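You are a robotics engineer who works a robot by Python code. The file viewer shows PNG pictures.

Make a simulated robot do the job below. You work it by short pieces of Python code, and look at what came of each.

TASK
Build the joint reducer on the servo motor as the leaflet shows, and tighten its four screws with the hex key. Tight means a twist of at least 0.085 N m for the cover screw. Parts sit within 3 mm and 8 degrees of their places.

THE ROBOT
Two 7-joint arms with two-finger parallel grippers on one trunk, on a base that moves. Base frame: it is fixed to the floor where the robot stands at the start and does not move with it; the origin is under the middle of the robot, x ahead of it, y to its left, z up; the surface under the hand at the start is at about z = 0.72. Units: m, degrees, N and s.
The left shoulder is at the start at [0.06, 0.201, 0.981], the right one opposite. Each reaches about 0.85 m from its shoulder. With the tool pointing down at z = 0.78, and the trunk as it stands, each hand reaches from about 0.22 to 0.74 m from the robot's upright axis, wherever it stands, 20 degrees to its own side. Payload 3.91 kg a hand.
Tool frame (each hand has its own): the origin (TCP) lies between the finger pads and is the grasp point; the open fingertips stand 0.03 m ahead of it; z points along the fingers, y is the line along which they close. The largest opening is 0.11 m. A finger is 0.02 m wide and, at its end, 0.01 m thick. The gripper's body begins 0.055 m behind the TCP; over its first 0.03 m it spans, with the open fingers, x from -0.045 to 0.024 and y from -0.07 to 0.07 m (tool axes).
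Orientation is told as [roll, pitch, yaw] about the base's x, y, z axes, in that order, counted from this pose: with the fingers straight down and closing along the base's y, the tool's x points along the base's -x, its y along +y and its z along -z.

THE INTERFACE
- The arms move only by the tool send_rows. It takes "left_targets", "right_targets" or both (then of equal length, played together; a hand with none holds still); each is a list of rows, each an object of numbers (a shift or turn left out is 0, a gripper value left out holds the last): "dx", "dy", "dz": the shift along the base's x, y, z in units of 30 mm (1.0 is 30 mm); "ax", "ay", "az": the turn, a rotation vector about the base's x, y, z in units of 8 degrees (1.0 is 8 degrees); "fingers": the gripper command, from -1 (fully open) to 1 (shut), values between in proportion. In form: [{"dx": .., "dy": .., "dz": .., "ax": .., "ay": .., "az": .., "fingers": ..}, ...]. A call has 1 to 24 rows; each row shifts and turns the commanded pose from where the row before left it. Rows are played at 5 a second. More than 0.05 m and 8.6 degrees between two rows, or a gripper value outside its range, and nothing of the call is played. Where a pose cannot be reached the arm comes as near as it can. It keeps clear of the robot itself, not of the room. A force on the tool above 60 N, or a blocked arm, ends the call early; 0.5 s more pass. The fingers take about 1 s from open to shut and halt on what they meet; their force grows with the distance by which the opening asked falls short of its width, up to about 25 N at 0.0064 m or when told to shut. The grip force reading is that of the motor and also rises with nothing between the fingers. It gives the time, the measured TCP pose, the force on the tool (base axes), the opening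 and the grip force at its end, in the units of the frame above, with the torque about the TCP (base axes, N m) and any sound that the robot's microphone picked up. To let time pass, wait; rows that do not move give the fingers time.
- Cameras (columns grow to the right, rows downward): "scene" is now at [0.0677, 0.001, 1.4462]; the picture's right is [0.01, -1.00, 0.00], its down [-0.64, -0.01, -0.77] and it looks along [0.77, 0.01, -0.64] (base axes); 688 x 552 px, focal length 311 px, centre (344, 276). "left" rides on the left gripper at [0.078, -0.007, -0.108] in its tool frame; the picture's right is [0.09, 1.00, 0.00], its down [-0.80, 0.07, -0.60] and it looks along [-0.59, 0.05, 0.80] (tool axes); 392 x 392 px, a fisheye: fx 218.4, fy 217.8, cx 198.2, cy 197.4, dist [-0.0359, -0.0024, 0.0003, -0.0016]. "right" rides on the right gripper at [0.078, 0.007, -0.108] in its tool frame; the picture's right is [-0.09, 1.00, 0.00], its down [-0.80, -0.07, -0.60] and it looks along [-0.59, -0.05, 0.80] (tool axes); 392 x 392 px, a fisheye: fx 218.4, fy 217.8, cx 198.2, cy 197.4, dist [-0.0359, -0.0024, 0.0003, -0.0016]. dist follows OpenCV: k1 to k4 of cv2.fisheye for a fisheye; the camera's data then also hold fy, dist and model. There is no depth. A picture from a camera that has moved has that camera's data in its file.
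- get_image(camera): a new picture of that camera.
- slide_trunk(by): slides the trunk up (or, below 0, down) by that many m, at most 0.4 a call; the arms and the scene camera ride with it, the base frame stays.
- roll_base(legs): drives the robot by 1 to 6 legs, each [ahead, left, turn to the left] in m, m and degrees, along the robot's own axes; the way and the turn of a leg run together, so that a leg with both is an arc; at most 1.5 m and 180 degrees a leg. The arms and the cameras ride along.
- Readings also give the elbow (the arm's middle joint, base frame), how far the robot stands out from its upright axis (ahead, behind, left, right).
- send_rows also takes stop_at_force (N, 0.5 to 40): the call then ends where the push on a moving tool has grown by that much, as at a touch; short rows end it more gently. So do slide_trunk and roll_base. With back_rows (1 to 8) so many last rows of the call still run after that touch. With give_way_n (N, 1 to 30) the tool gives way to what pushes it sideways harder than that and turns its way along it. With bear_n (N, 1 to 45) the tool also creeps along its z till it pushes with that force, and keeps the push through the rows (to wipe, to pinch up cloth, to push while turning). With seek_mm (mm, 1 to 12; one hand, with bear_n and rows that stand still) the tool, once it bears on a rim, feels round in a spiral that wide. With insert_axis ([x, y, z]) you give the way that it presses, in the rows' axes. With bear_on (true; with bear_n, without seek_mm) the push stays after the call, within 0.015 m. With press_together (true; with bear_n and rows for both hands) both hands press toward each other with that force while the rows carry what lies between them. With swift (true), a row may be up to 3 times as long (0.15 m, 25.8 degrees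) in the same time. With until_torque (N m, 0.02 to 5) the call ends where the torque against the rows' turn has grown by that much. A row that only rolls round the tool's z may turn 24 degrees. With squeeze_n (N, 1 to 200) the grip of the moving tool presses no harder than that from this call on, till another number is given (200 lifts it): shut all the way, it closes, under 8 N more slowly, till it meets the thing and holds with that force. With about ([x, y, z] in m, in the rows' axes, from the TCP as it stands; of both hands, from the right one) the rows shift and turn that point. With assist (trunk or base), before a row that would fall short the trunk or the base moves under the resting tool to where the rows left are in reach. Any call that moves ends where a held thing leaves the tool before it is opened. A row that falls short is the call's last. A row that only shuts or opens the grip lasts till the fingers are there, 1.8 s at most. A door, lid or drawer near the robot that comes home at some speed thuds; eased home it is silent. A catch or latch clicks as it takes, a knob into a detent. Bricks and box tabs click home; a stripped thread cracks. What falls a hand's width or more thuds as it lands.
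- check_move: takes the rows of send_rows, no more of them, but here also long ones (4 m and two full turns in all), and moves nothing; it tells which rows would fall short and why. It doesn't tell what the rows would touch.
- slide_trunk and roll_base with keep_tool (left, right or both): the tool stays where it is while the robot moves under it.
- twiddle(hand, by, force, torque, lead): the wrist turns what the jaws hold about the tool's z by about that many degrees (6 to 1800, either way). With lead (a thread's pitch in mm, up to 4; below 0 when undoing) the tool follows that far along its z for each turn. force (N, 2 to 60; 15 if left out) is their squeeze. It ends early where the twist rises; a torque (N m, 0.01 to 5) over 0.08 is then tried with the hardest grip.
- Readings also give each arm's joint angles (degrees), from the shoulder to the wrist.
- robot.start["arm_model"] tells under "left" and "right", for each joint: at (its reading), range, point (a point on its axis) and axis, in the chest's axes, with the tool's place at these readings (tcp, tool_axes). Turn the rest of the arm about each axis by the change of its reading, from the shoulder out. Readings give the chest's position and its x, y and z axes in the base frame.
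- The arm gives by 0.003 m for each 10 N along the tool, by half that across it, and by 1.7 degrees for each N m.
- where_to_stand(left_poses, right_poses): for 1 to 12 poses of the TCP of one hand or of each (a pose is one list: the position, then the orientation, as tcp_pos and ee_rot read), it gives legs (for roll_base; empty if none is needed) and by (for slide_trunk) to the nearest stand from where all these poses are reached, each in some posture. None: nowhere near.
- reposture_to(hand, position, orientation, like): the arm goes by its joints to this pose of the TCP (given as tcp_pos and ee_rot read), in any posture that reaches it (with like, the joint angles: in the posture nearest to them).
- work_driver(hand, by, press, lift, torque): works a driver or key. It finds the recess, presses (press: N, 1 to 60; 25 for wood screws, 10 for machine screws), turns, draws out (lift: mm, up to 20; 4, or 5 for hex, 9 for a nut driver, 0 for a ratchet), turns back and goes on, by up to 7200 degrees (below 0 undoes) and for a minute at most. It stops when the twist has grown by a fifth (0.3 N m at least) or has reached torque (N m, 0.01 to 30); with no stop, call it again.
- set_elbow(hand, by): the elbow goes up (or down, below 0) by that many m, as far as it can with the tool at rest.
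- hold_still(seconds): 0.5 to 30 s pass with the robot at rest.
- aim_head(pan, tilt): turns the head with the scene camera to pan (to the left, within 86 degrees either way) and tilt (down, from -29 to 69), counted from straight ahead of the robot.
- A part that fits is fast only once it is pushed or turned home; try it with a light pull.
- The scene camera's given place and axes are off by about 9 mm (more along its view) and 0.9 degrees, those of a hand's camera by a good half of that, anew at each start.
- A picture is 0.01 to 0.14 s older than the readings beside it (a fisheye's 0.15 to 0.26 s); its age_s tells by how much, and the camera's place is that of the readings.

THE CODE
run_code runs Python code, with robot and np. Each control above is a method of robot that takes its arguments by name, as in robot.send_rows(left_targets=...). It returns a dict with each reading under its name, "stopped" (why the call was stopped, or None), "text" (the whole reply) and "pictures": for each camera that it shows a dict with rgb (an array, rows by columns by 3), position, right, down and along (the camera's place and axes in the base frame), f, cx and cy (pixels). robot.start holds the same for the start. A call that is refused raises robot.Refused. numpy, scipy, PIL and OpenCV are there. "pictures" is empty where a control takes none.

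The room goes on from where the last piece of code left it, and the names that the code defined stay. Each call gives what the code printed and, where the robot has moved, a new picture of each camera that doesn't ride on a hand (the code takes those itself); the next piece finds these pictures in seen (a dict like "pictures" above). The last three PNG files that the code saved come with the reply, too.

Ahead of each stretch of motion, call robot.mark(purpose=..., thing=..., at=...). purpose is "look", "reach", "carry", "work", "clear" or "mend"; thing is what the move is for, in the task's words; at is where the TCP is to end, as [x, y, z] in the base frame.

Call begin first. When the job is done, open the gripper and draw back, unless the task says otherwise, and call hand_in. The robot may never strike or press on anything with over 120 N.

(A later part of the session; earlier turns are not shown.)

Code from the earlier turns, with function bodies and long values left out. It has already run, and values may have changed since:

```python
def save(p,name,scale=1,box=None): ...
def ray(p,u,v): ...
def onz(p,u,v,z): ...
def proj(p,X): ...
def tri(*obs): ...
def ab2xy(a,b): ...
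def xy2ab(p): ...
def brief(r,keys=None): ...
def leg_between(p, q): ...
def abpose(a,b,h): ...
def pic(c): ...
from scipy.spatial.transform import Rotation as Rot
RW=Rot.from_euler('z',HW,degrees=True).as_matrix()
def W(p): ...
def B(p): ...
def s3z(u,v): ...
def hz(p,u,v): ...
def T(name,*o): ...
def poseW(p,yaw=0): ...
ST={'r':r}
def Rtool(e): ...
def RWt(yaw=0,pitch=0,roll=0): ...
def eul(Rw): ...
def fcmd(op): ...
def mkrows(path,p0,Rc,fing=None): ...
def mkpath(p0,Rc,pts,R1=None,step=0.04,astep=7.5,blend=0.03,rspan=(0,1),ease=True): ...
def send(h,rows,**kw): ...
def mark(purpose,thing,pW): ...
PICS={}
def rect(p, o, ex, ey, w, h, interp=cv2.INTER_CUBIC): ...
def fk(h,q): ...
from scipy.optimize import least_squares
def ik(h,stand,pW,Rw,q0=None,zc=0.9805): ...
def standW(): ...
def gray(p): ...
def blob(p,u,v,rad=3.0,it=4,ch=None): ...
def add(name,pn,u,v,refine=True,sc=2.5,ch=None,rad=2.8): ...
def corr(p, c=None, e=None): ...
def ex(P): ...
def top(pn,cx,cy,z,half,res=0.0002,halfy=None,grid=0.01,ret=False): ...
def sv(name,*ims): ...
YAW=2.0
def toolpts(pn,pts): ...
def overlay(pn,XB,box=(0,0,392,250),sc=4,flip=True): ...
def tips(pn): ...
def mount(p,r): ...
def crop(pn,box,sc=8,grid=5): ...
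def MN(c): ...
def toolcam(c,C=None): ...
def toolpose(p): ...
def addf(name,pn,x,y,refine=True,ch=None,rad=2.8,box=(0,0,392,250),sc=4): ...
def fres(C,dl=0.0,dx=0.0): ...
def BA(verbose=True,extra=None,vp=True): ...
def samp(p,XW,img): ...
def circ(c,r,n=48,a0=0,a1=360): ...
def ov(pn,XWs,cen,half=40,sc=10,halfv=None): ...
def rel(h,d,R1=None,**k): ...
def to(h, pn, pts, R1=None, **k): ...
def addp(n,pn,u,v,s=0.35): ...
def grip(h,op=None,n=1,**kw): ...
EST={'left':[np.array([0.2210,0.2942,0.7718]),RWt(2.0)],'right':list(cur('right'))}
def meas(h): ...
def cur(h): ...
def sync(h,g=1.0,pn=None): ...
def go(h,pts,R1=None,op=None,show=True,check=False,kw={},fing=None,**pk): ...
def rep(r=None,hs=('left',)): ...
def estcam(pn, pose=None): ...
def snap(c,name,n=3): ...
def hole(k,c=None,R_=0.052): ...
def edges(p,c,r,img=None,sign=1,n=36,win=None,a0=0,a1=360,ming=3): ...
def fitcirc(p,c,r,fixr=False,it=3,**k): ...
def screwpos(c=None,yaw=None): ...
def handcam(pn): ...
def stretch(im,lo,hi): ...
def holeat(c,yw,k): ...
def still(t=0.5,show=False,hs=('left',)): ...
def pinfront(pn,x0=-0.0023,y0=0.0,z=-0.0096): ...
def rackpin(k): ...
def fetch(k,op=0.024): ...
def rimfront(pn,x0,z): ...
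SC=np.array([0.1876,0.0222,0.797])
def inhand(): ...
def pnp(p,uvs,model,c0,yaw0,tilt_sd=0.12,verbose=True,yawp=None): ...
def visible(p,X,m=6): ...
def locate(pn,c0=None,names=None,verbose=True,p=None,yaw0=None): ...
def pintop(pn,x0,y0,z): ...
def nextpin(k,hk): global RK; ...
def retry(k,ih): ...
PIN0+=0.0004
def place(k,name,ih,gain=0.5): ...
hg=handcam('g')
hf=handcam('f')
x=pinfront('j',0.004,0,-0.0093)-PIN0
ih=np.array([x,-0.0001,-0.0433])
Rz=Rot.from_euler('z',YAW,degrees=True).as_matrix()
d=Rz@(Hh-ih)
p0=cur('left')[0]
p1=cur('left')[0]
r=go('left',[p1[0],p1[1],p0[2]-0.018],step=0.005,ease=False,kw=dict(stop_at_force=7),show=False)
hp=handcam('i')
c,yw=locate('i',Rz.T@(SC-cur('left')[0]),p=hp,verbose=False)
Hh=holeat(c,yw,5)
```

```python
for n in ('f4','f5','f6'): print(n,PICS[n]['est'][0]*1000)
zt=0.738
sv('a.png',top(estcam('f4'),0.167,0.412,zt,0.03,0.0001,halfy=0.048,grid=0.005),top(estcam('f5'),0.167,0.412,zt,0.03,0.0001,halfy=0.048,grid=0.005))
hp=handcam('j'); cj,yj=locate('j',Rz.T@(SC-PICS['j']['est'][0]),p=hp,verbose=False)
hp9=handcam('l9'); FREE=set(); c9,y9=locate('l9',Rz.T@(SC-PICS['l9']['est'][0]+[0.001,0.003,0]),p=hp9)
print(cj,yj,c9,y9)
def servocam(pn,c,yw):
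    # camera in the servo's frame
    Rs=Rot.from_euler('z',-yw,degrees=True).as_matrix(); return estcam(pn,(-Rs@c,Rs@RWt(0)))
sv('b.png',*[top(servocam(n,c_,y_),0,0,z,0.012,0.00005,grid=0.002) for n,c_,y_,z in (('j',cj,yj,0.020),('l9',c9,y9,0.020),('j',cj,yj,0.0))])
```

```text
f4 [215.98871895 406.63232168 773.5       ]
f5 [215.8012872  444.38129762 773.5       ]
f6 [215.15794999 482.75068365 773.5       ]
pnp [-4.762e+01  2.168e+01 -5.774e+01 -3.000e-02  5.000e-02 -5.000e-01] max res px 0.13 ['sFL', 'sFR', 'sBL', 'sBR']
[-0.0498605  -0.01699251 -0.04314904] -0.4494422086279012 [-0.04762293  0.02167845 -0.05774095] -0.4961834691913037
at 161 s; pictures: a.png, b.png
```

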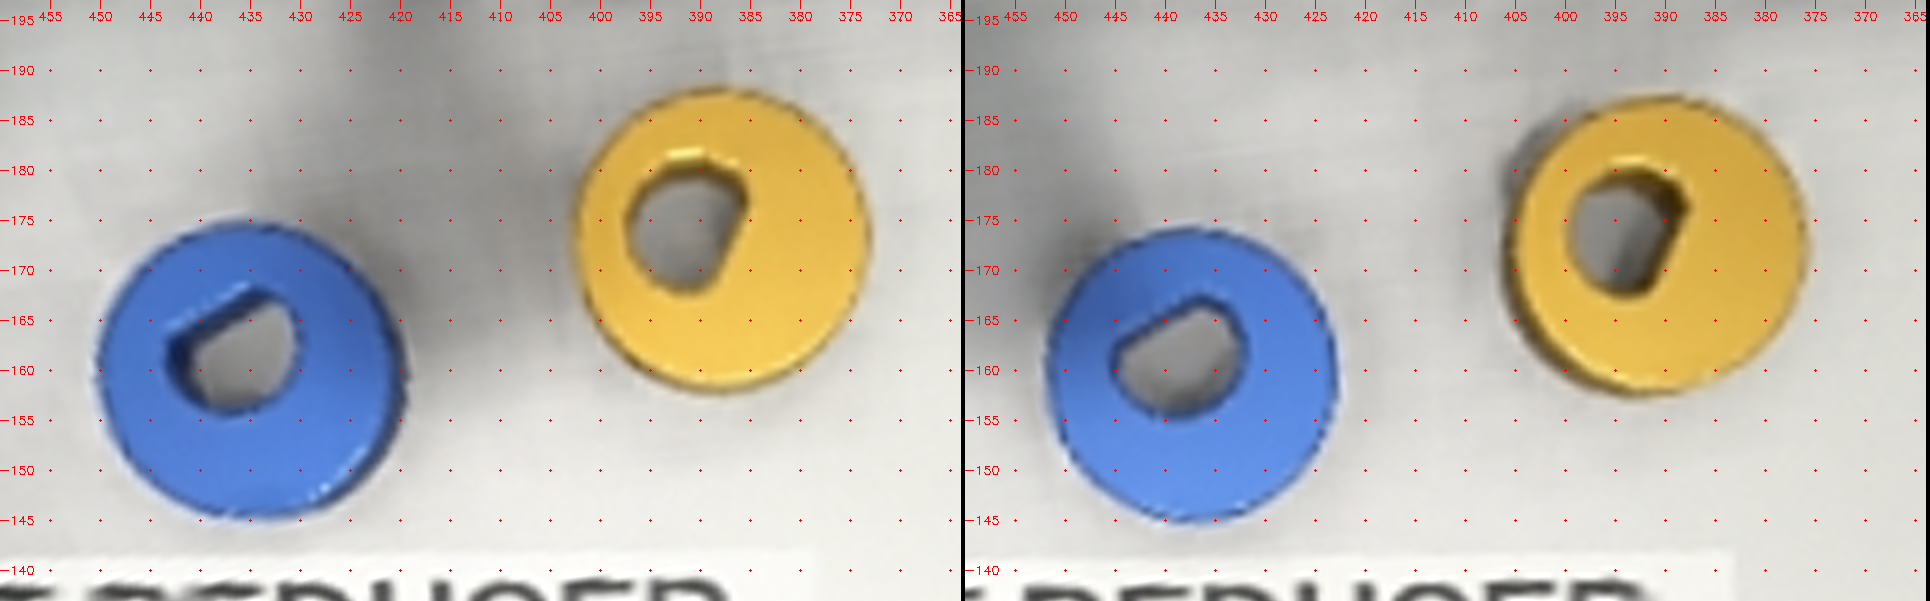

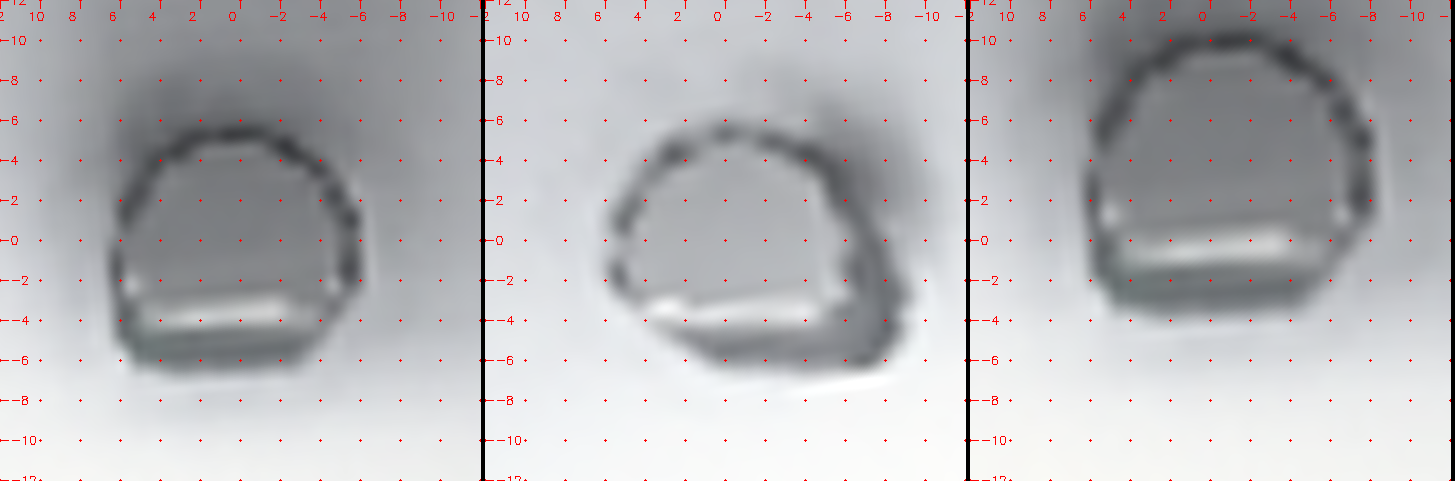

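```python
def dshape(hc,ang,r=0.0065,fl=0.0043,n=48):
    a=np.radians(np.linspace(0,360,n,endpoint=False)); rr=np.where(np.cos(a)>fl/r,fl/np.maximum(np.cos(a),1e-6),r)
    a2=a+np.radians(ang); return np.array(hc)[None]+np.stack([rr*np.cos(a2),rr*np.sin(a2),0*a],-1)
def chroma(p,col):
    g=p['rgb'].astype(float)
    return (g[...,0]+g[...,1])/2-g[...,2] if col=='y' else (g[...,2]-g[...,0] if col=='b' else g[...,0]-g[...,1])
def rayedges(p,img,c,angs,r0,r1,sign,ming=2):
    a=np.radians(angs); rs=np.linspace(r0,r1,61); D=np.stack([np.cos(a),np.sin(a),0*a],-1)
    I=samp(p,np.array(c)[None,None]+D[:,None]*rs[None,:,None],img); G=sign*np.gradient(I,axis=1)/(rs[1]-rs[0])*0.001
    k=G.argmax(1); out=[]
    for i in range(len(a)):
        if 0<k[i]<60 and G[i,k[i]]>ming:
            y0,y1,y2=G[i,k[i]-1:k[i]+2]; out.append(np.array(c)+D[i]*(rs[k[i]]+0.5*(y0-y2)/(y0-2*y1+y2-1e-9)*(rs[1]-rs[0])))
    return np.array(out)
def fitcam(p,c,ang,col,sgn,verbose=True):
    # sgn=+1: flat toward the body's centre (yellow); -1: away from it (blue)
    img=p['rgb'][...,0 if col=='y' else 2].astype(float); c=np.array(c,float)
    u=lambda a:np.array([np.cos(np.radians(a)),np.sin(np.radians(a)),0])
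    o=fitcirc(p,c,0.015,img=chroma(p,col),sign=-1,n=72,win=0.003); c=o[0]; hc=c-sgn*0.003*u(ang)
    for it in range(2):
        P=rayedges(p,img,hc,np.arange(0,360,5),0.0025,0.0085,1)
        def f(x):
            q=P[:,:2]*1000-x[:2]; d=np.maximum(np.linalg.norm(q,axis=1)-x[3],q@u(x[2])[:2]-x[4]); return d
        s=least_squares(f,[*hc[:2]*1000,ang,6.5,4.3],loss='cauchy',f_scale=0.15); hc[:2]=s.x[:2]/1000; ang=s.x[2]
    e=sgn*(c-hc)
    if verbose: print(col,'centre',(c*1000).round(2),'r %.2f res %.2f'%(o[1]*1000,o[2]),'hole',s.x.round(2),'res %.2f'%np.median(np.abs(s.fun)),'ecc %.2f dir %.1f'%(np.linalg.norm(e)*1000,np.degrees(np.arctan2(e[1],e[0]))))
    return c,hc,ang
for n,cy,cb in (('f4',(0.173,0.388),(0.160,0.435)),('f5',(0.1725,0.3905),(0.1595,0.4375)),('f6',(0.1725,0.3905),(0.1595,0.4375))):
    fitcam(estcam(n),[*cy,0.738],-113,'y',1); fitcam(estcam(n),[*cb,0.738],30,'b',-1)
```

```text
y centre [173.11 387.94 738.  ] r 14.74 res 0.07 hole [ 174.29  390.81 -114.14    6.81    4.36] res 0.07 ecc 3.11 dir -112.4
b centre [159.81 435.34 738.  ] r 14.75 res 0.07 hole [162.5  436.65  30.97   7.11   3.97] res 0.05 ecc 2.99 dir 26.0
y centre [172.52 390.58 738.  ] r 14.54 res 0.06 hole [ 173.72  393.47 -113.41    6.57    4.32] res 0.05 ecc 3.13 dir -112.7
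b centre [159.43 437.33 738.  ] r 14.46 res 0.03 hole [161.97 438.88  30.91   7.01   3.95] res 0.07 ecc 2.97 dir 31.4
y centre [172.6  390.03 738.  ] r 14.87 res 0.07 hole [ 173.91  392.97 -113.7     6.57    4.35] res 0.04 ecc 3.22 dir -114.1
b centre [159.15 437.89 738.  ] r 14.84 res 0.08 hole [161.69 439.57  29.88   7.03   4.36] res 0.07 ecc 3.04 dir 33.5
at 161 s; pictures: none, as the robot has not moved
```

```python
p0=cur('left')[0]; mark('clear','pin 9',p0+[0,0,0.03])
r=send('left',[dict(fingers=fcmd(0.019))])
P=np.array([0.1728,0.3893]); mark('reach','the yellow cam',[*P,0.760])
go('left',[[p0[0],p0[1],0.872],[0.2,0.17,0.872],[*P,0.825],[*P,0.777]],RWt(40),fing=lambda q:fcmd(0.019 if q[2]<0.865 and q[1]<0.1 else 0.039),blend=0.025,rspan=(0.12,0.9))
still(); snap('left','y1',3); sync('left',0.3); sync('left',0.3,'y1'); PICS['y1']['est']=cur('left')
c,hc,ang=fitcam(estcam('y1'),[*P,0.738],-113.6,'y',1); print(cur('left')[0]*1000)
sv('a.png',ov(estcam('y1'),[circ(c,0.015),dshape(hc,ang)],c,80,6))
```

```text
t=165.7 left [172.1 391.6 777.2] [ 0.1 -0.1 40.1] F [-0.2  0.3  0.4] T [ 0.01  0.01 -0.01] open 0.0386 g 0.1
   meas-cmd [-0.7  2.3  0.2]
y centre [172.9  387.48 738.  ] r 14.90 res 0.07 hole [ 174.02  390.49 -113.15    6.53    4.21] res 0.10 ecc 3.21 dir -110.3
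[172.43557077 390.29759016 776.61078463]
at 166 s; pictures: scene, a.png
```

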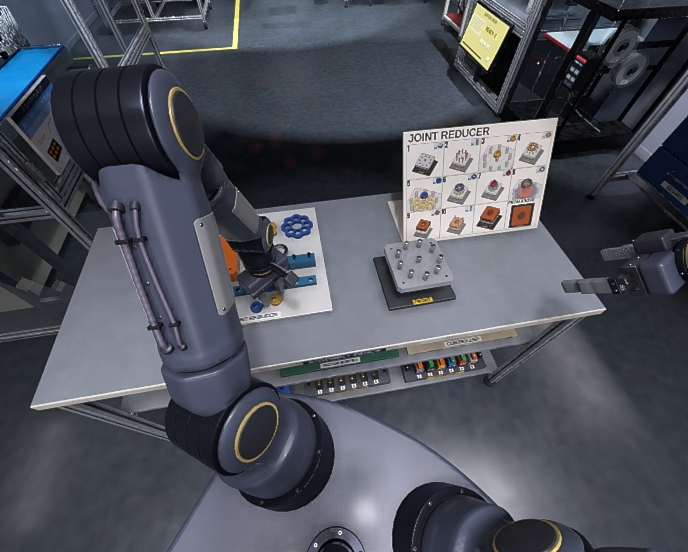

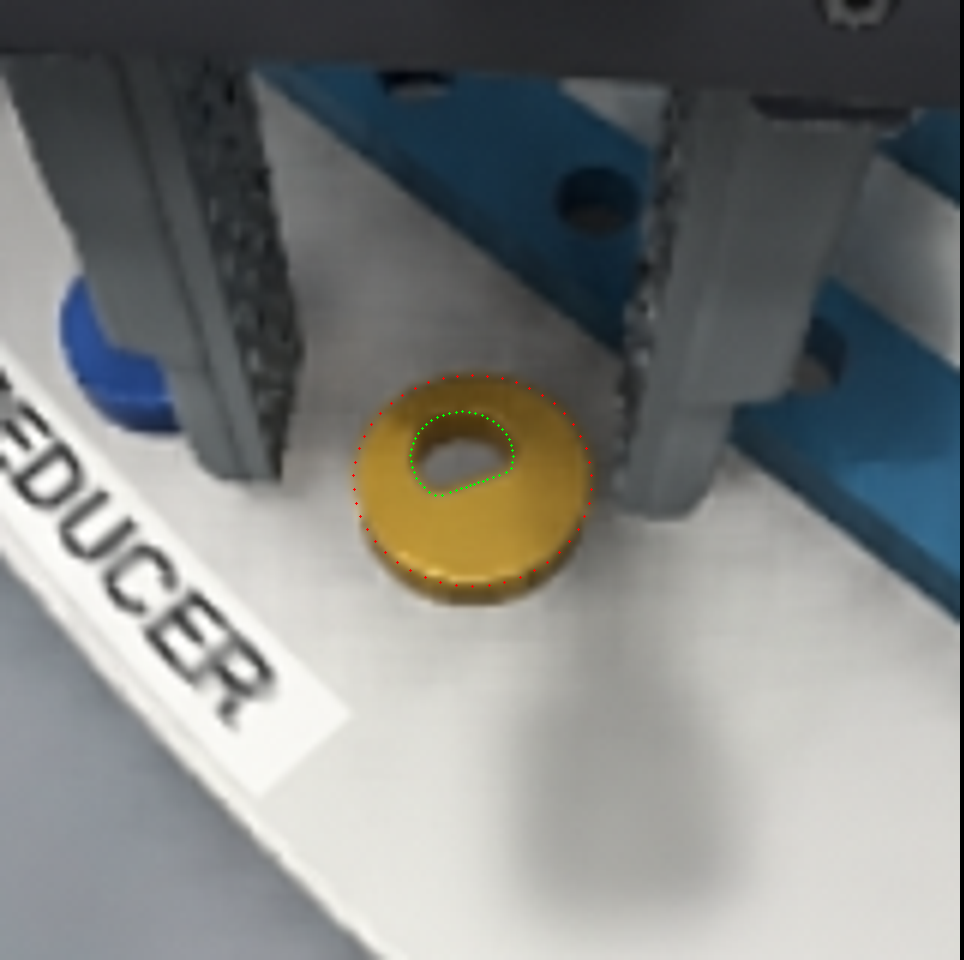

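```python
go('left',[0.1728,0.3880,0.7608],step=0.008)
snap('left','y2',1)
grip('left'); still(); snap('left','y3',4)
print(toolpose('y3')[0]*1000, cur('left')[0]*1000)
hp=handcam('y3')
for z in (-0.022,-0.024): c,hc,ang=fitcam(hp,[0,0,z],-153.5,'y',1)
sv('a.png',ov(hp,[circ(c,0.015),dshape(hc,ang)],c,45,10))
```

```text
t=167.3 left [174.1 388.1 762.2] [ 0.1 -0.1 40.1] F [ 0.4 -0.4 -0.5] T [-0.02  0.04  0.  ] open 0.0386 g 0.0
   meas-cmd [1.3 0.1 1.4]
t=167.8 left [173.5 388.8 760.2] [ 0.1 -0.1 40.1] F [-0.5  0.4 -0.6] T [-0.02  0.03  0.02] open 0.0293 g 24.7
[172.26126821 386.64326924 759.77610442] [172.8 388.  760.8]
y centre [ -1.01  -0.05 -22.  ] r 14.74 res 0.12 hole [   1.8     1.34 -155.33    6.51    3.92] res 0.10 ecc 3.13 dir -153.7
y centre [  0.13   0.08 -24.  ] r 14.96 res 0.11 hole [   2.96    1.48 -155.02    6.62    3.96] res 0.10 ecc 3.16 dir -153.7
at 168 s; pictures: scene, a.png
```

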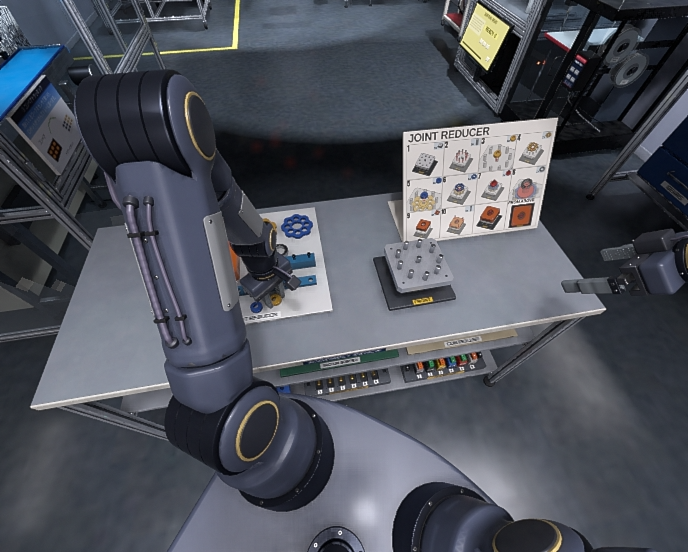

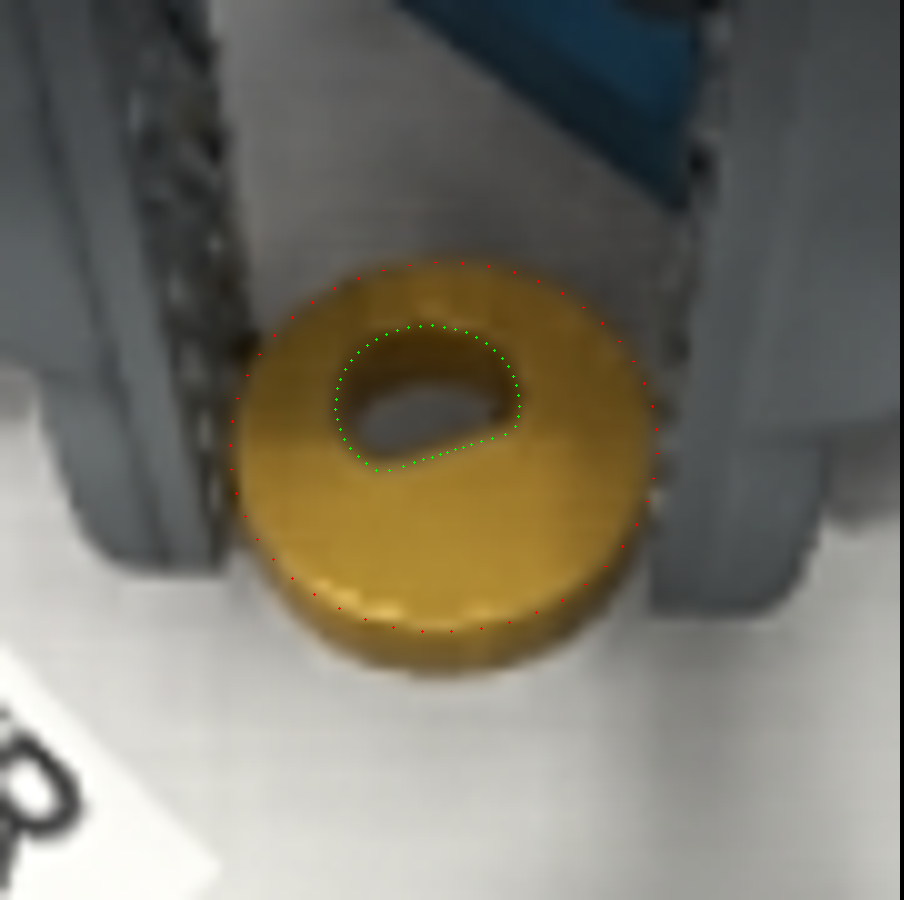

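```python
def Rz_(a): return Rot.from_euler('z',a,degrees=True).as_matrix()
ihc=np.array([0.0024,0.0014,-0.032]); yw_=-24.5
t=SC+[0,0,0.021]-Rz_(yw_)@ihc; p0=cur('left')[0]
mark('carry','the yellow cam',t-[0,0,0.021])
go('left',[[p0[0],p0[1],0.82],[0.18,0.17,0.875],[t[0],t[1],0.875],t+[0,0,0.005]],RWt(yw_),blend=0.025,rspan=(0.12,0.85))
def locS(pn,verbose=True,**k):
    pos,Rt=PICS[pn]['est']; y=eul(Rt)[2]
    return locate(pn,Rz_(-y)@(SC-pos),p=handcam(pn),verbose=verbose,**k)
still(); snap('left','y4',4); c,yw=locS('y4'); print('shaft in hand',c*1000,yw)
hp=handcam('y4'); cc,hc,ang=fitcam(hp,[0,0,-0.023],-154,'y',1)
sv('a.png',ov(hp,[circ(cc,0.015),np.vstack([circ(holeat(c,yw,k)+[0,0,0.024],0.0048,24) for k in range(9)]),circ(c+[0,0,0.021],0.006)],c,120,6,85))
```

```text
t=172.1 left [186.3  21.9 855.4] [  0.2   0.2 -24.4] F [ 0.3 -0.1 -0.4] T [ 0.04 -0.02 -0.02] open 0.0289 g 25.0
   meas-cmd [ 1.4 -0.   0.4]
pnp [ 2.150e+00 -4.700e-01 -5.850e+01  1.000e-02  0.000e+00  2.591e+01] max res px 0.02 ['sFL', 'sFR']
shaft in hand [  2.15207424  -0.47033207 -58.49909086] 25.91176587539311
y centre [ -0.48  -0.06 -23.  ] r 14.81 res 0.15 hole [   2.23    1.38 -156.68    6.44    3.97] res 0.07 ecc 3.06 dir -152.0
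at 173 s; pictures: scene, a.png
```

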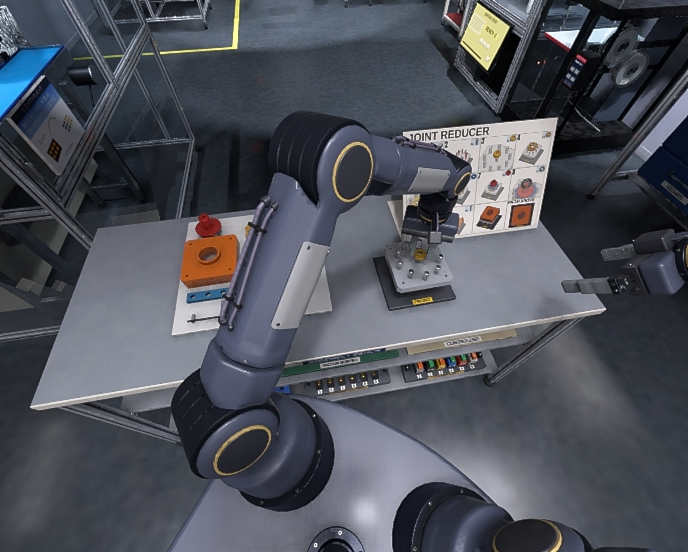

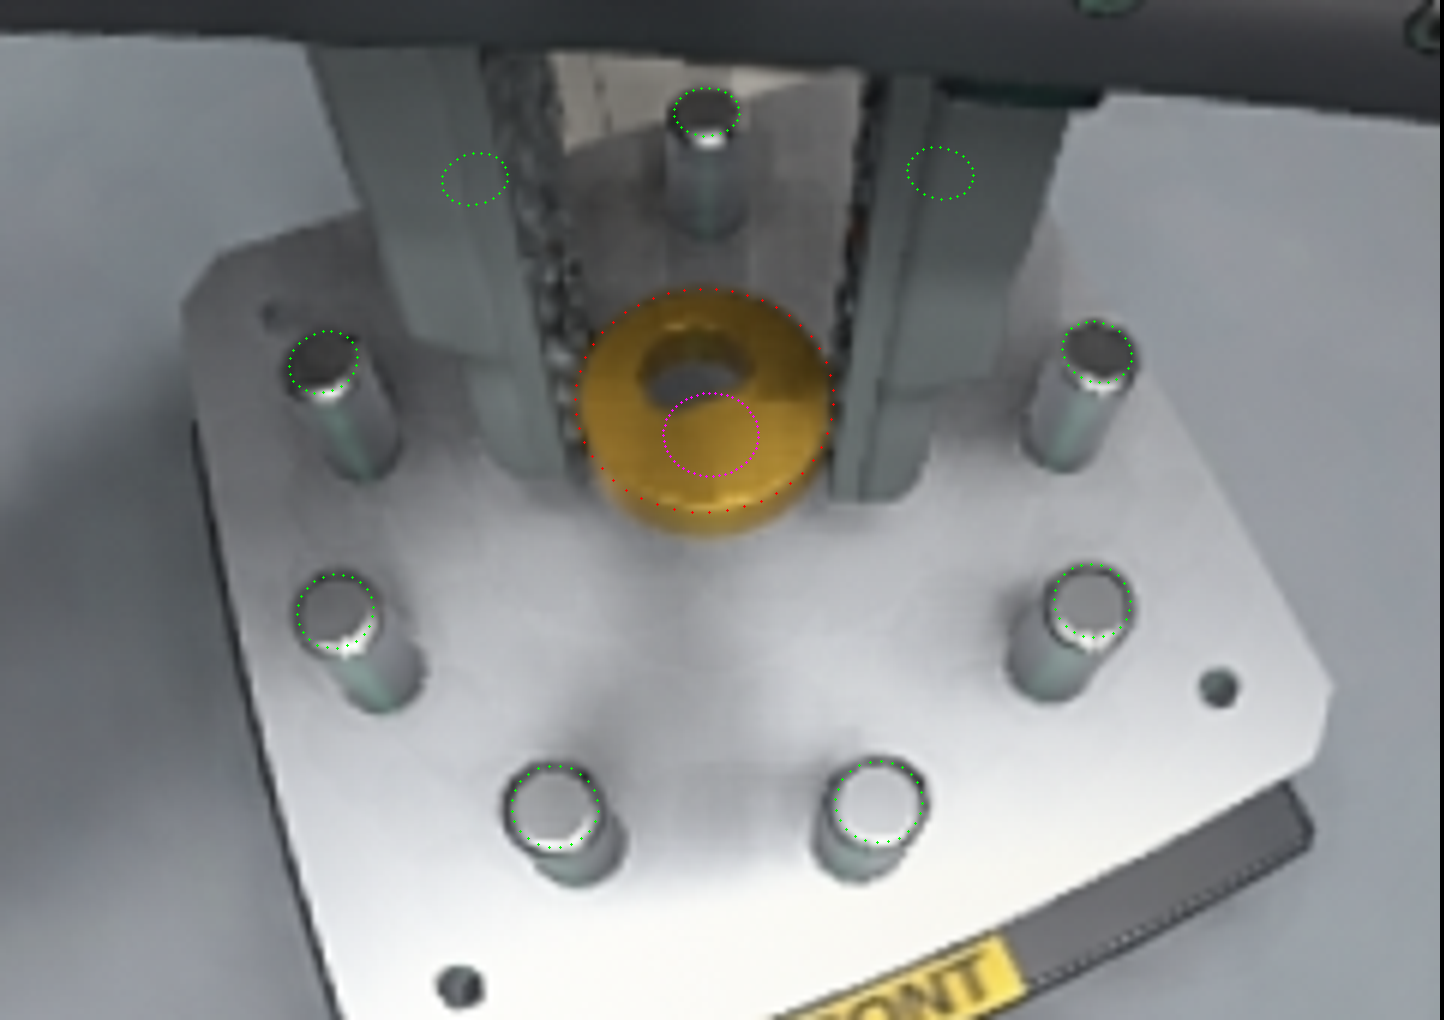

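```python
def descend(dz,force=7,step=0.005,show=True):
    p1,R1=cur('left')
    r=go('left',p1+[0,0,-dz],step=step,ease=False,kw=dict(stop_at_force=force),show=False)
    if r['stopped']: EST['left']=[np.array([p1[0],p1[1],meas('left')[0][2]]),R1]
    if show: rep(r)
    return r
d=Rz_(yw_)@(c-ihc)
go('left',cur('left')[0]+[0.85*d[0],0.85*d[1],-0.003]); still(); snap('left','y5',2); c,yw=locS('y5'); d=Rz_(yw_)@(c-ihc); print(d*1000)
if np.linalg.norm(d[:2])>0.0008: go('left',cur('left')[0]+[0.7*d[0],0.7*d[1],-0.001])
descend(0.031)
snap('left','y6',2); c,yw=locS('y6'); print('shaft in hand',c*1000,yw)
hp=handcam('y6')
sv('a.png',ov(hp,[circ(cc,0.015),circ(c+[0,0,0.021],0.006)],c,120,6,85))
```

```text
t=173.1 left [187.1  21.8 852.5] [  0.2   0.2 -24.4] F [ 0.3  0.4 -0.6] T [-0.01 -0.   -0.05] open 0.0289 g 24.8
   meas-cmd [3.1 1.2 0.5]
pnp [ 2.280e+00  6.200e-01 -5.561e+01  1.000e-02  0.000e+00  2.591e+01] max res px 0.02 ['sFL', 'sFR']
[ -0.43016749  -0.66328083 -23.61350751]
STOPPED: stopped in row 7 (left hand): the force on the tool changed by as much as was asked; the commanded pose now lies on the row's line, as far along as the tool got
t=175.6 left [184.8  21.3 829.1] [  0.3   0.3 -24.4] F [-0.1  2.4  0.1] T [0.06 0.03 0.  ] open 0.0289 g 25.1
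  >> stopped in row 7 (left hand): the force on the tool changed by as much as was asked; the commanded pose now lies on the row's line, as far along as the tool got
pnp [ 2.820e+00  1.570e+00 -3.212e+01  1.000e-02  0.000e+00  2.589e+01] max res px 0.02 ['sFL', 'sFR']
shaft in hand [  2.81998104   1.57228047 -32.11682892] 25.894917766761953
at 176 s; pictures: scene, a.png
```

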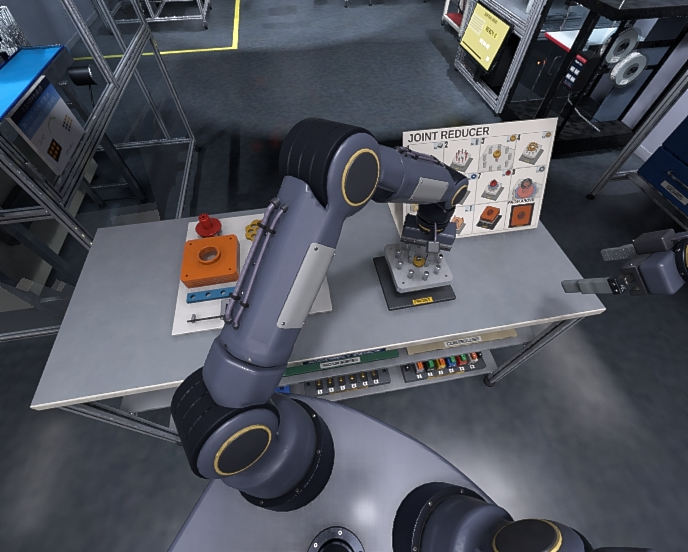

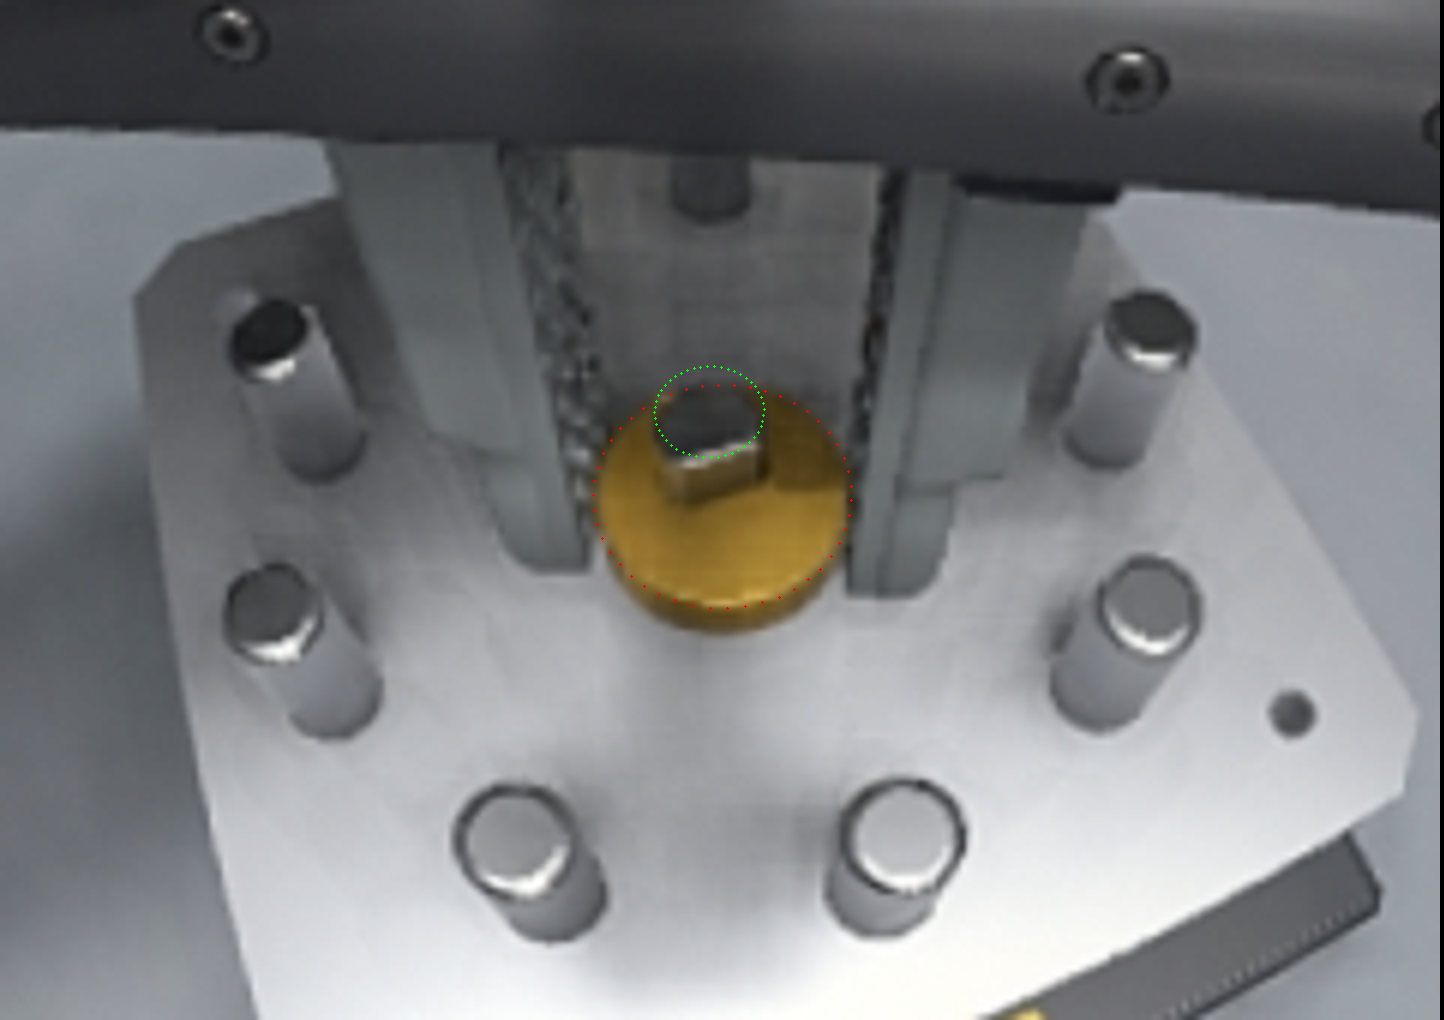

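```python
p0=cur('left')[0]; mark('clear','the yellow cam',p0+[0,0,0.03])
r=send('left',[dict(fingers=fcmd(0.038))])
D=np.array([0.4195,0.4225,0.736]); yw_=-21.0
t=D-Rz_(yw_)@np.array([0.0059,0,0]); mark('reach','the yellow disc',[t[0],t[1],0.762])
go('left',[[p0[0],p0[1],0.875],[0.28,0.19,0.875],[t[0],t[1],0.83],[t[0],t[1],0.783]],RWt(yw_),fing=lambda q:fcmd(0.038 if q[2]<0.865 and q[1]<0.1 else 0.108),blend=0.025)
still(); snap('left','d1',3); sync('left',0.3); sync('left',0.3,'d1'); PICS['d1']['est']=cur('left')
print(cur('left')[0]*1000, ST['r']['left_joint angles'])
sv('a.png',overlay('d1',None))
sv('b.png',top(estcam('d1'),D[0],D[1]-0.05,0.736,0.065,0.00015,halfy=0.115))
```

```text
t=180.6 left [414.5 425.  780.9] [ -0.    0.3 -20.9] F [ 0.5 -0.2 -0.2] T [0.01 0.01 0.  ] open 0.1078 g 0.0
   meas-cmd [ 0.5  0.4 -2.1]
[414.21065329 424.81270738 781.61490028] [27.8, 49.4, -11.8, 60.7, -8.7, 59.4, -16.8]
at 181 s; pictures: scene, a.png, b.png
```

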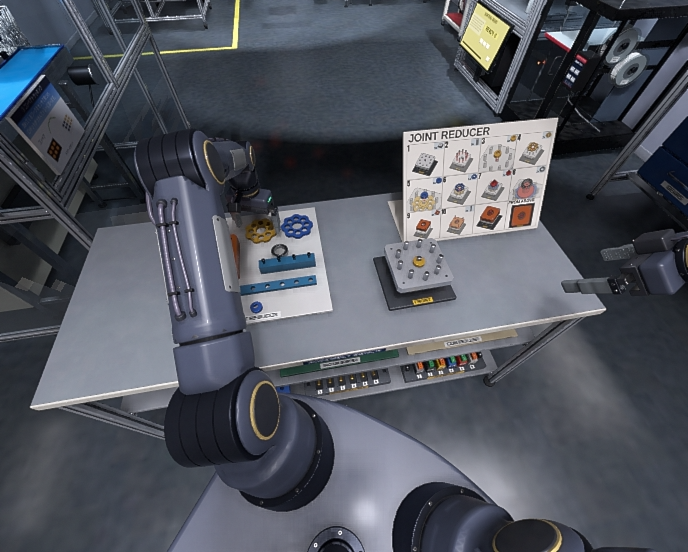

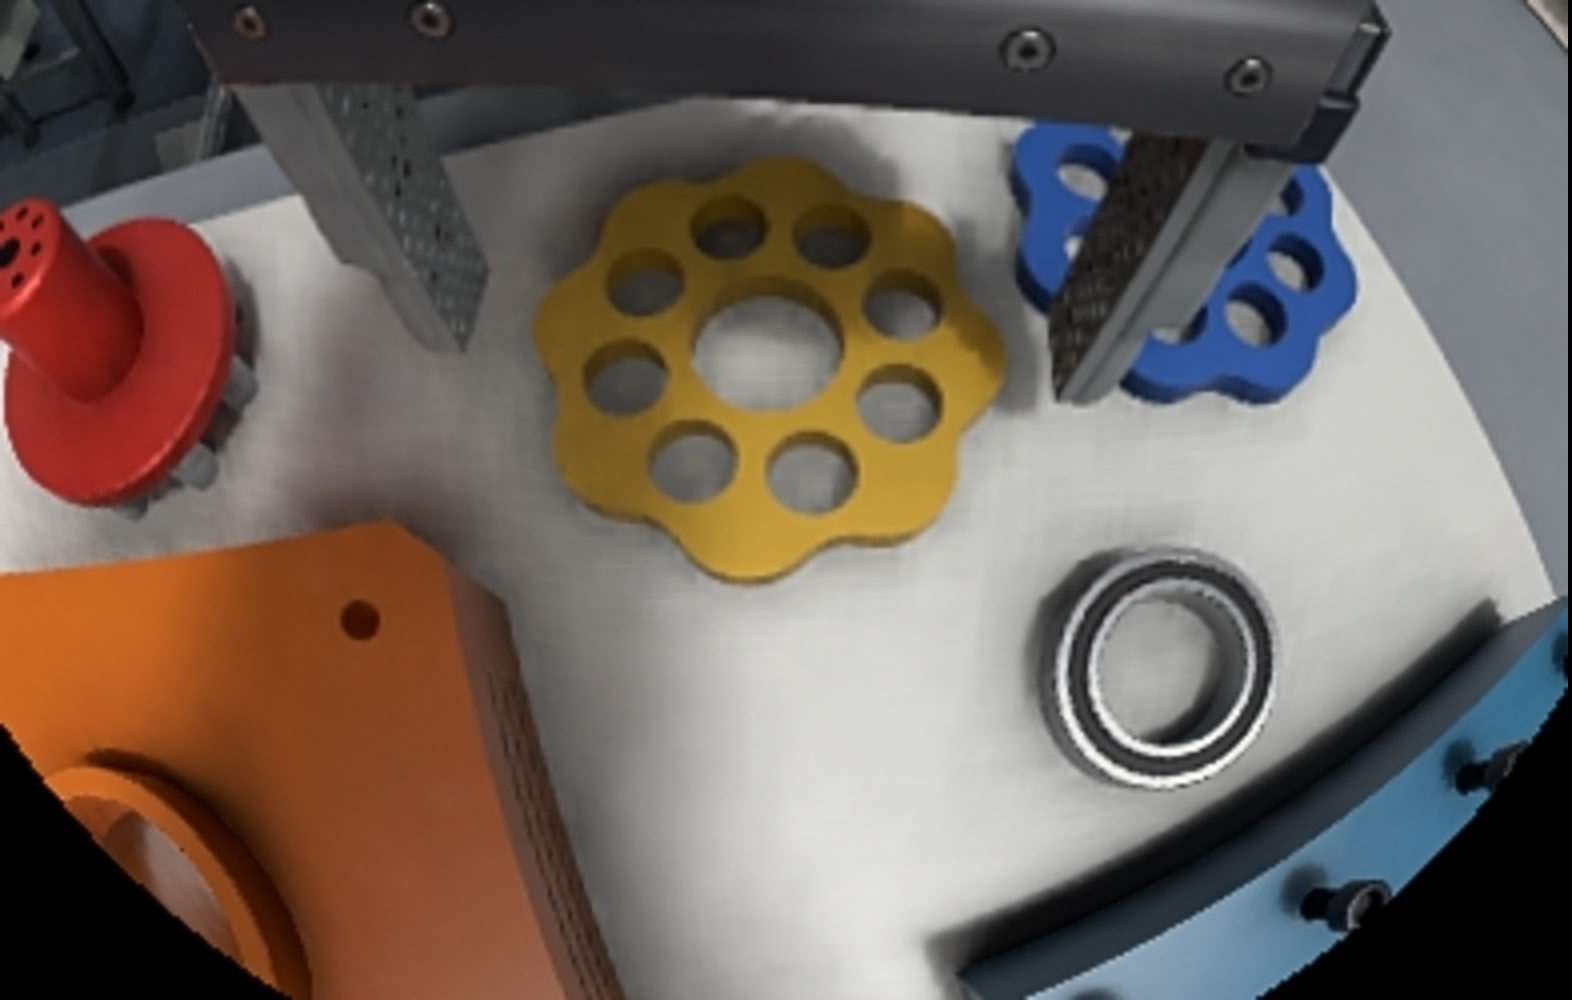

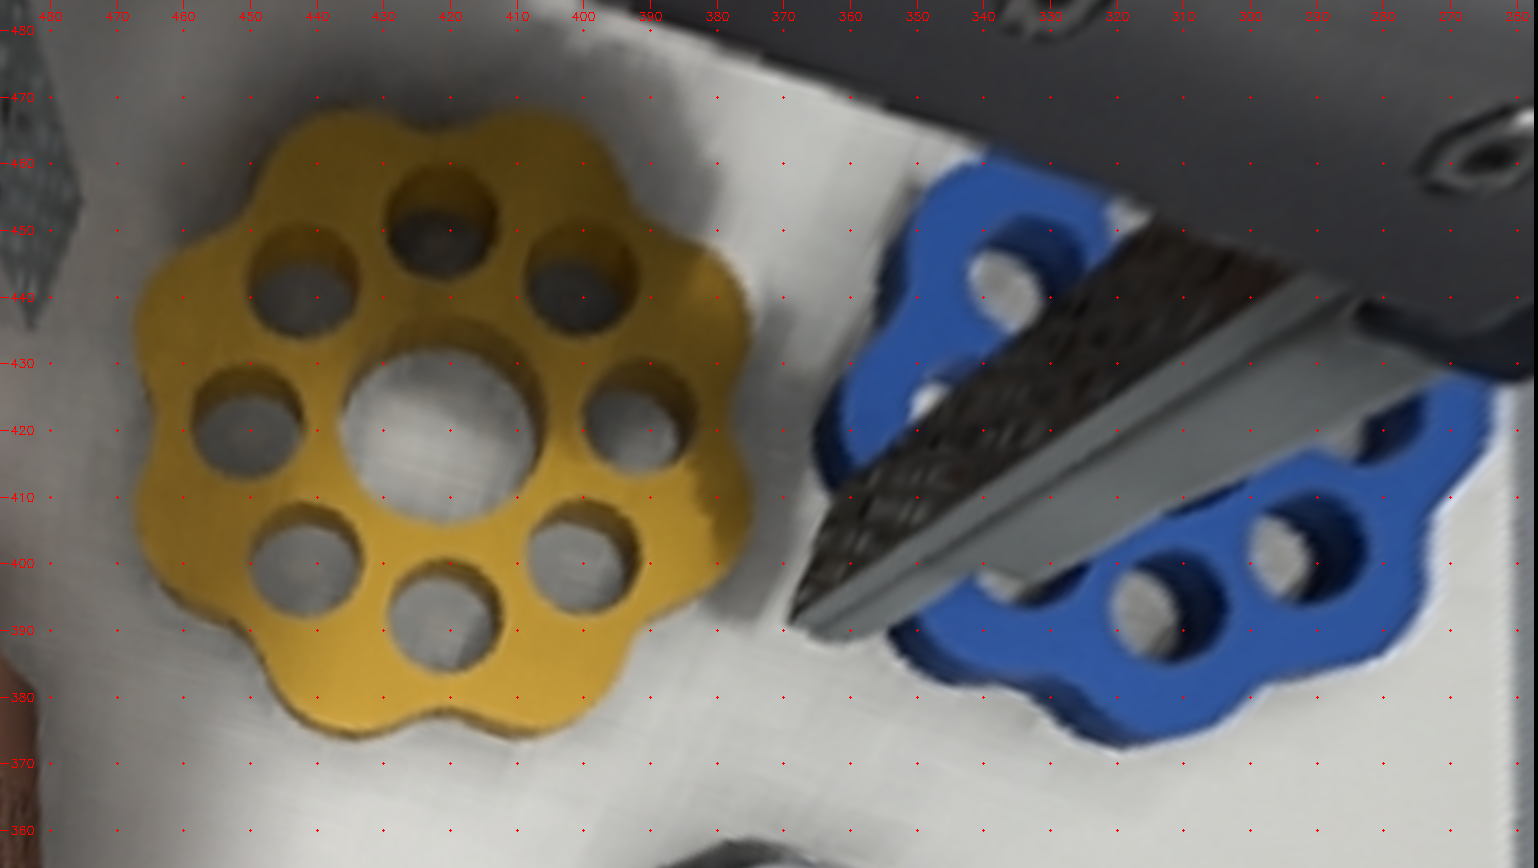

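```python
def cyc(n=192,Rp=0.052,rp=0.006,e=0.003,N=9):
    t=np.linspace(0,2*np.pi,n,endpoint=False)
    x=Rp*np.cos(t)-e*np.cos(N*t); y=Rp*np.sin(t)-e*np.sin(N*t)
    dx=-Rp*np.sin(t)+e*N*np.sin(N*t); dy=Rp*np.cos(t)-e*N*np.cos(N*t); l=np.hypot(dx,dy)
    return np.stack([x-rp*dy/l,y+rp*dx/l,0*t],-1)   # valley at angle 0
def fitdisc(p,c,yaw,col,free=False,RH=0.0295,rh=0.0084,rc=0.0152,verbose=True,zsd=1e-3,tsd=0.15,wins=(0.003,0.0015,0.001)):
    # yaw: direction of a hole
    img=p['rgb'][...,0 if col=='y' else 2].astype(float); img2=chroma(p,col)
    x=np.array([*np.array(c)*1000,0,0,yaw,RH*1000,rh*1000,rc*1000]); x0=x.copy()
    for win in wins:
        obs=[]
        for k in range(9):
            cc=x[:3]/1000+(Rz_(x[5]+45*k)@[x[6]/1000,0,0] if k<8 else 0); r_=(x[7] if k<8 else x[8])/1000
            P,w=edges(p,cc,r_,img=img+img2,sign=1,n=36,win=win,ming=4)
            for q in P: obs.append((k,ray(p,*proj(p,B(q))[0])@RW))
        K=np.array([o[0] for o in obs]); Dd=np.array([o[1] for o in obs]); O=W(p['position'])*1000
        def f(x):
            Rm=Rot.from_euler('xyz',x[3:6],degrees=True).as_matrix(); o=Rm.T@(O-x[:3]); d=Dd@Rm
            q=o[None,:2]-d[:,:2]*o[2]/d[:,2:3]
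            cen=np.where((K<8)[:,None],x[6]*np.stack([np.cos(K*np.pi/4),np.sin(K*np.pi/4)],-1),0)
            res=(np.linalg.norm(q-cen,axis=1)-np.where(K<8,x[7],x[8]))/0.15
            return np.r_[res,(x[2]-x0[2])/zsd,x[3:5]/tsd*3,(x[6]-x0[6])/(3 if free else 0.001),(x[7:]-x0[7:])/0.5]
        s=least_squares(f,x,loss=lambda z:np.where(np.arange(len(z))<len(K),[np.log1p(z),1/(1+z),-1/(1+z)**2],[z,np.ones_like(z),0*z])); x=s.x
    if verbose: print('disc',x.round(2),'n',len(K),'res %.2f'%(np.median(np.abs(s.fun[:len(K)]))*0.15))
    return x
def discpts(x,col):
    Rm=Rot.from_euler('xyz',x[3:6],degrees=True).as_matrix(); c=x[:3]/1000
    H=np.vstack([circ(Rz_(45*k)@[x[6]/1000,0,0],x[7]/1000,24) for k in range(8)]+[circ([0,0,0],x[8]/1000)])
    return [c+H@Rm.T,c+cyc()@Rz_(0 if col=='y' else 22.5).T@Rm.T]
hp=handcam('d1'); c0=Rz_(-yw_)@(np.array([0.4215,0.421,0.736])-cur('left')[0])
x=fitdisc(hp,c0,21.5,'y',free=True)
sv('a.png',ov(hp,discpts(x,'y'),x[:3]/1000,75,8,65))
```

```text
disc [ 8.440e+00 -8.500e-01 -4.561e+01 -3.000e-02 -9.000e-02  2.152e+01
  2.953e+01  8.650e+00  1.565e+01] n 322 res 0.09
at 181 s; pictures: a.png
```

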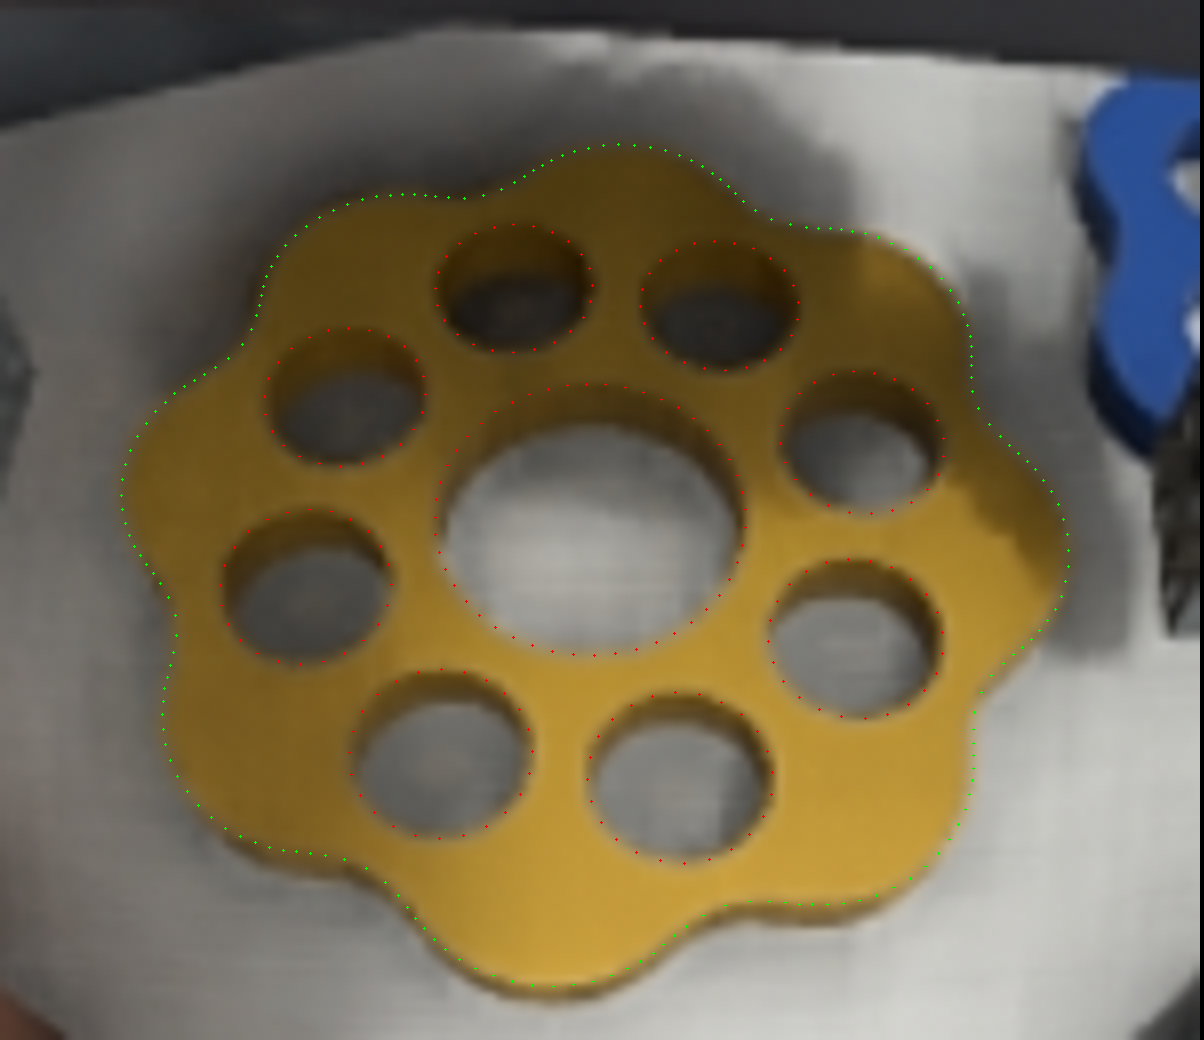

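```python
d=Rz_(yw_)@np.array([0.0018,-0.0008,0]); yw_-=1.0
p0=cur('left')[0]
go('left',p0+d+[0,0,-0.0195],RWt(yw_),step=0.007)
still(); snap('left','d2',3); hp=handcam('d2')
for z in (-0.0245,-0.026): x=fitdisc(hp,[0.006,0,z],22.5,'y',free=True)
x=fitdisc(hp,[0.006,0,-0.025],22.5,'y',RH=0.0293,zsd=5)
sv('a.png',ov(hp,discpts(x,'y'),x[:3]/1000,100,7,70))
```

```text
t=182.4 left [415.8 423.3 763.4] [  0.2   0.  -21.9] F [ 0.6 -0.5 -0.1] T [-0.04 -0.03  0.  ] open 0.1078 g 0.1
   meas-cmd [ 0.2 -0.1  1.3]
disc [ 5.220e+00  2.100e-01 -2.450e+01 -2.000e-02 -1.000e-02  2.249e+01
  2.873e+01  8.420e+00  1.519e+01] n 324 res 0.08
disc [ 6.120e+00  3.100e-01 -2.600e+01 -2.000e-02 -1.000e-02  2.249e+01
  2.905e+01  8.520e+00  1.536e+01] n 324 res 0.08
disc [ 6.810e+00  3.800e-01 -2.715e+01 -2.000e-02 -1.000e-02  2.249e+01
  2.930e+01  8.590e+00  1.549e+01] n 324 res 0.08
at 183 s; pictures: scene, a.png
```

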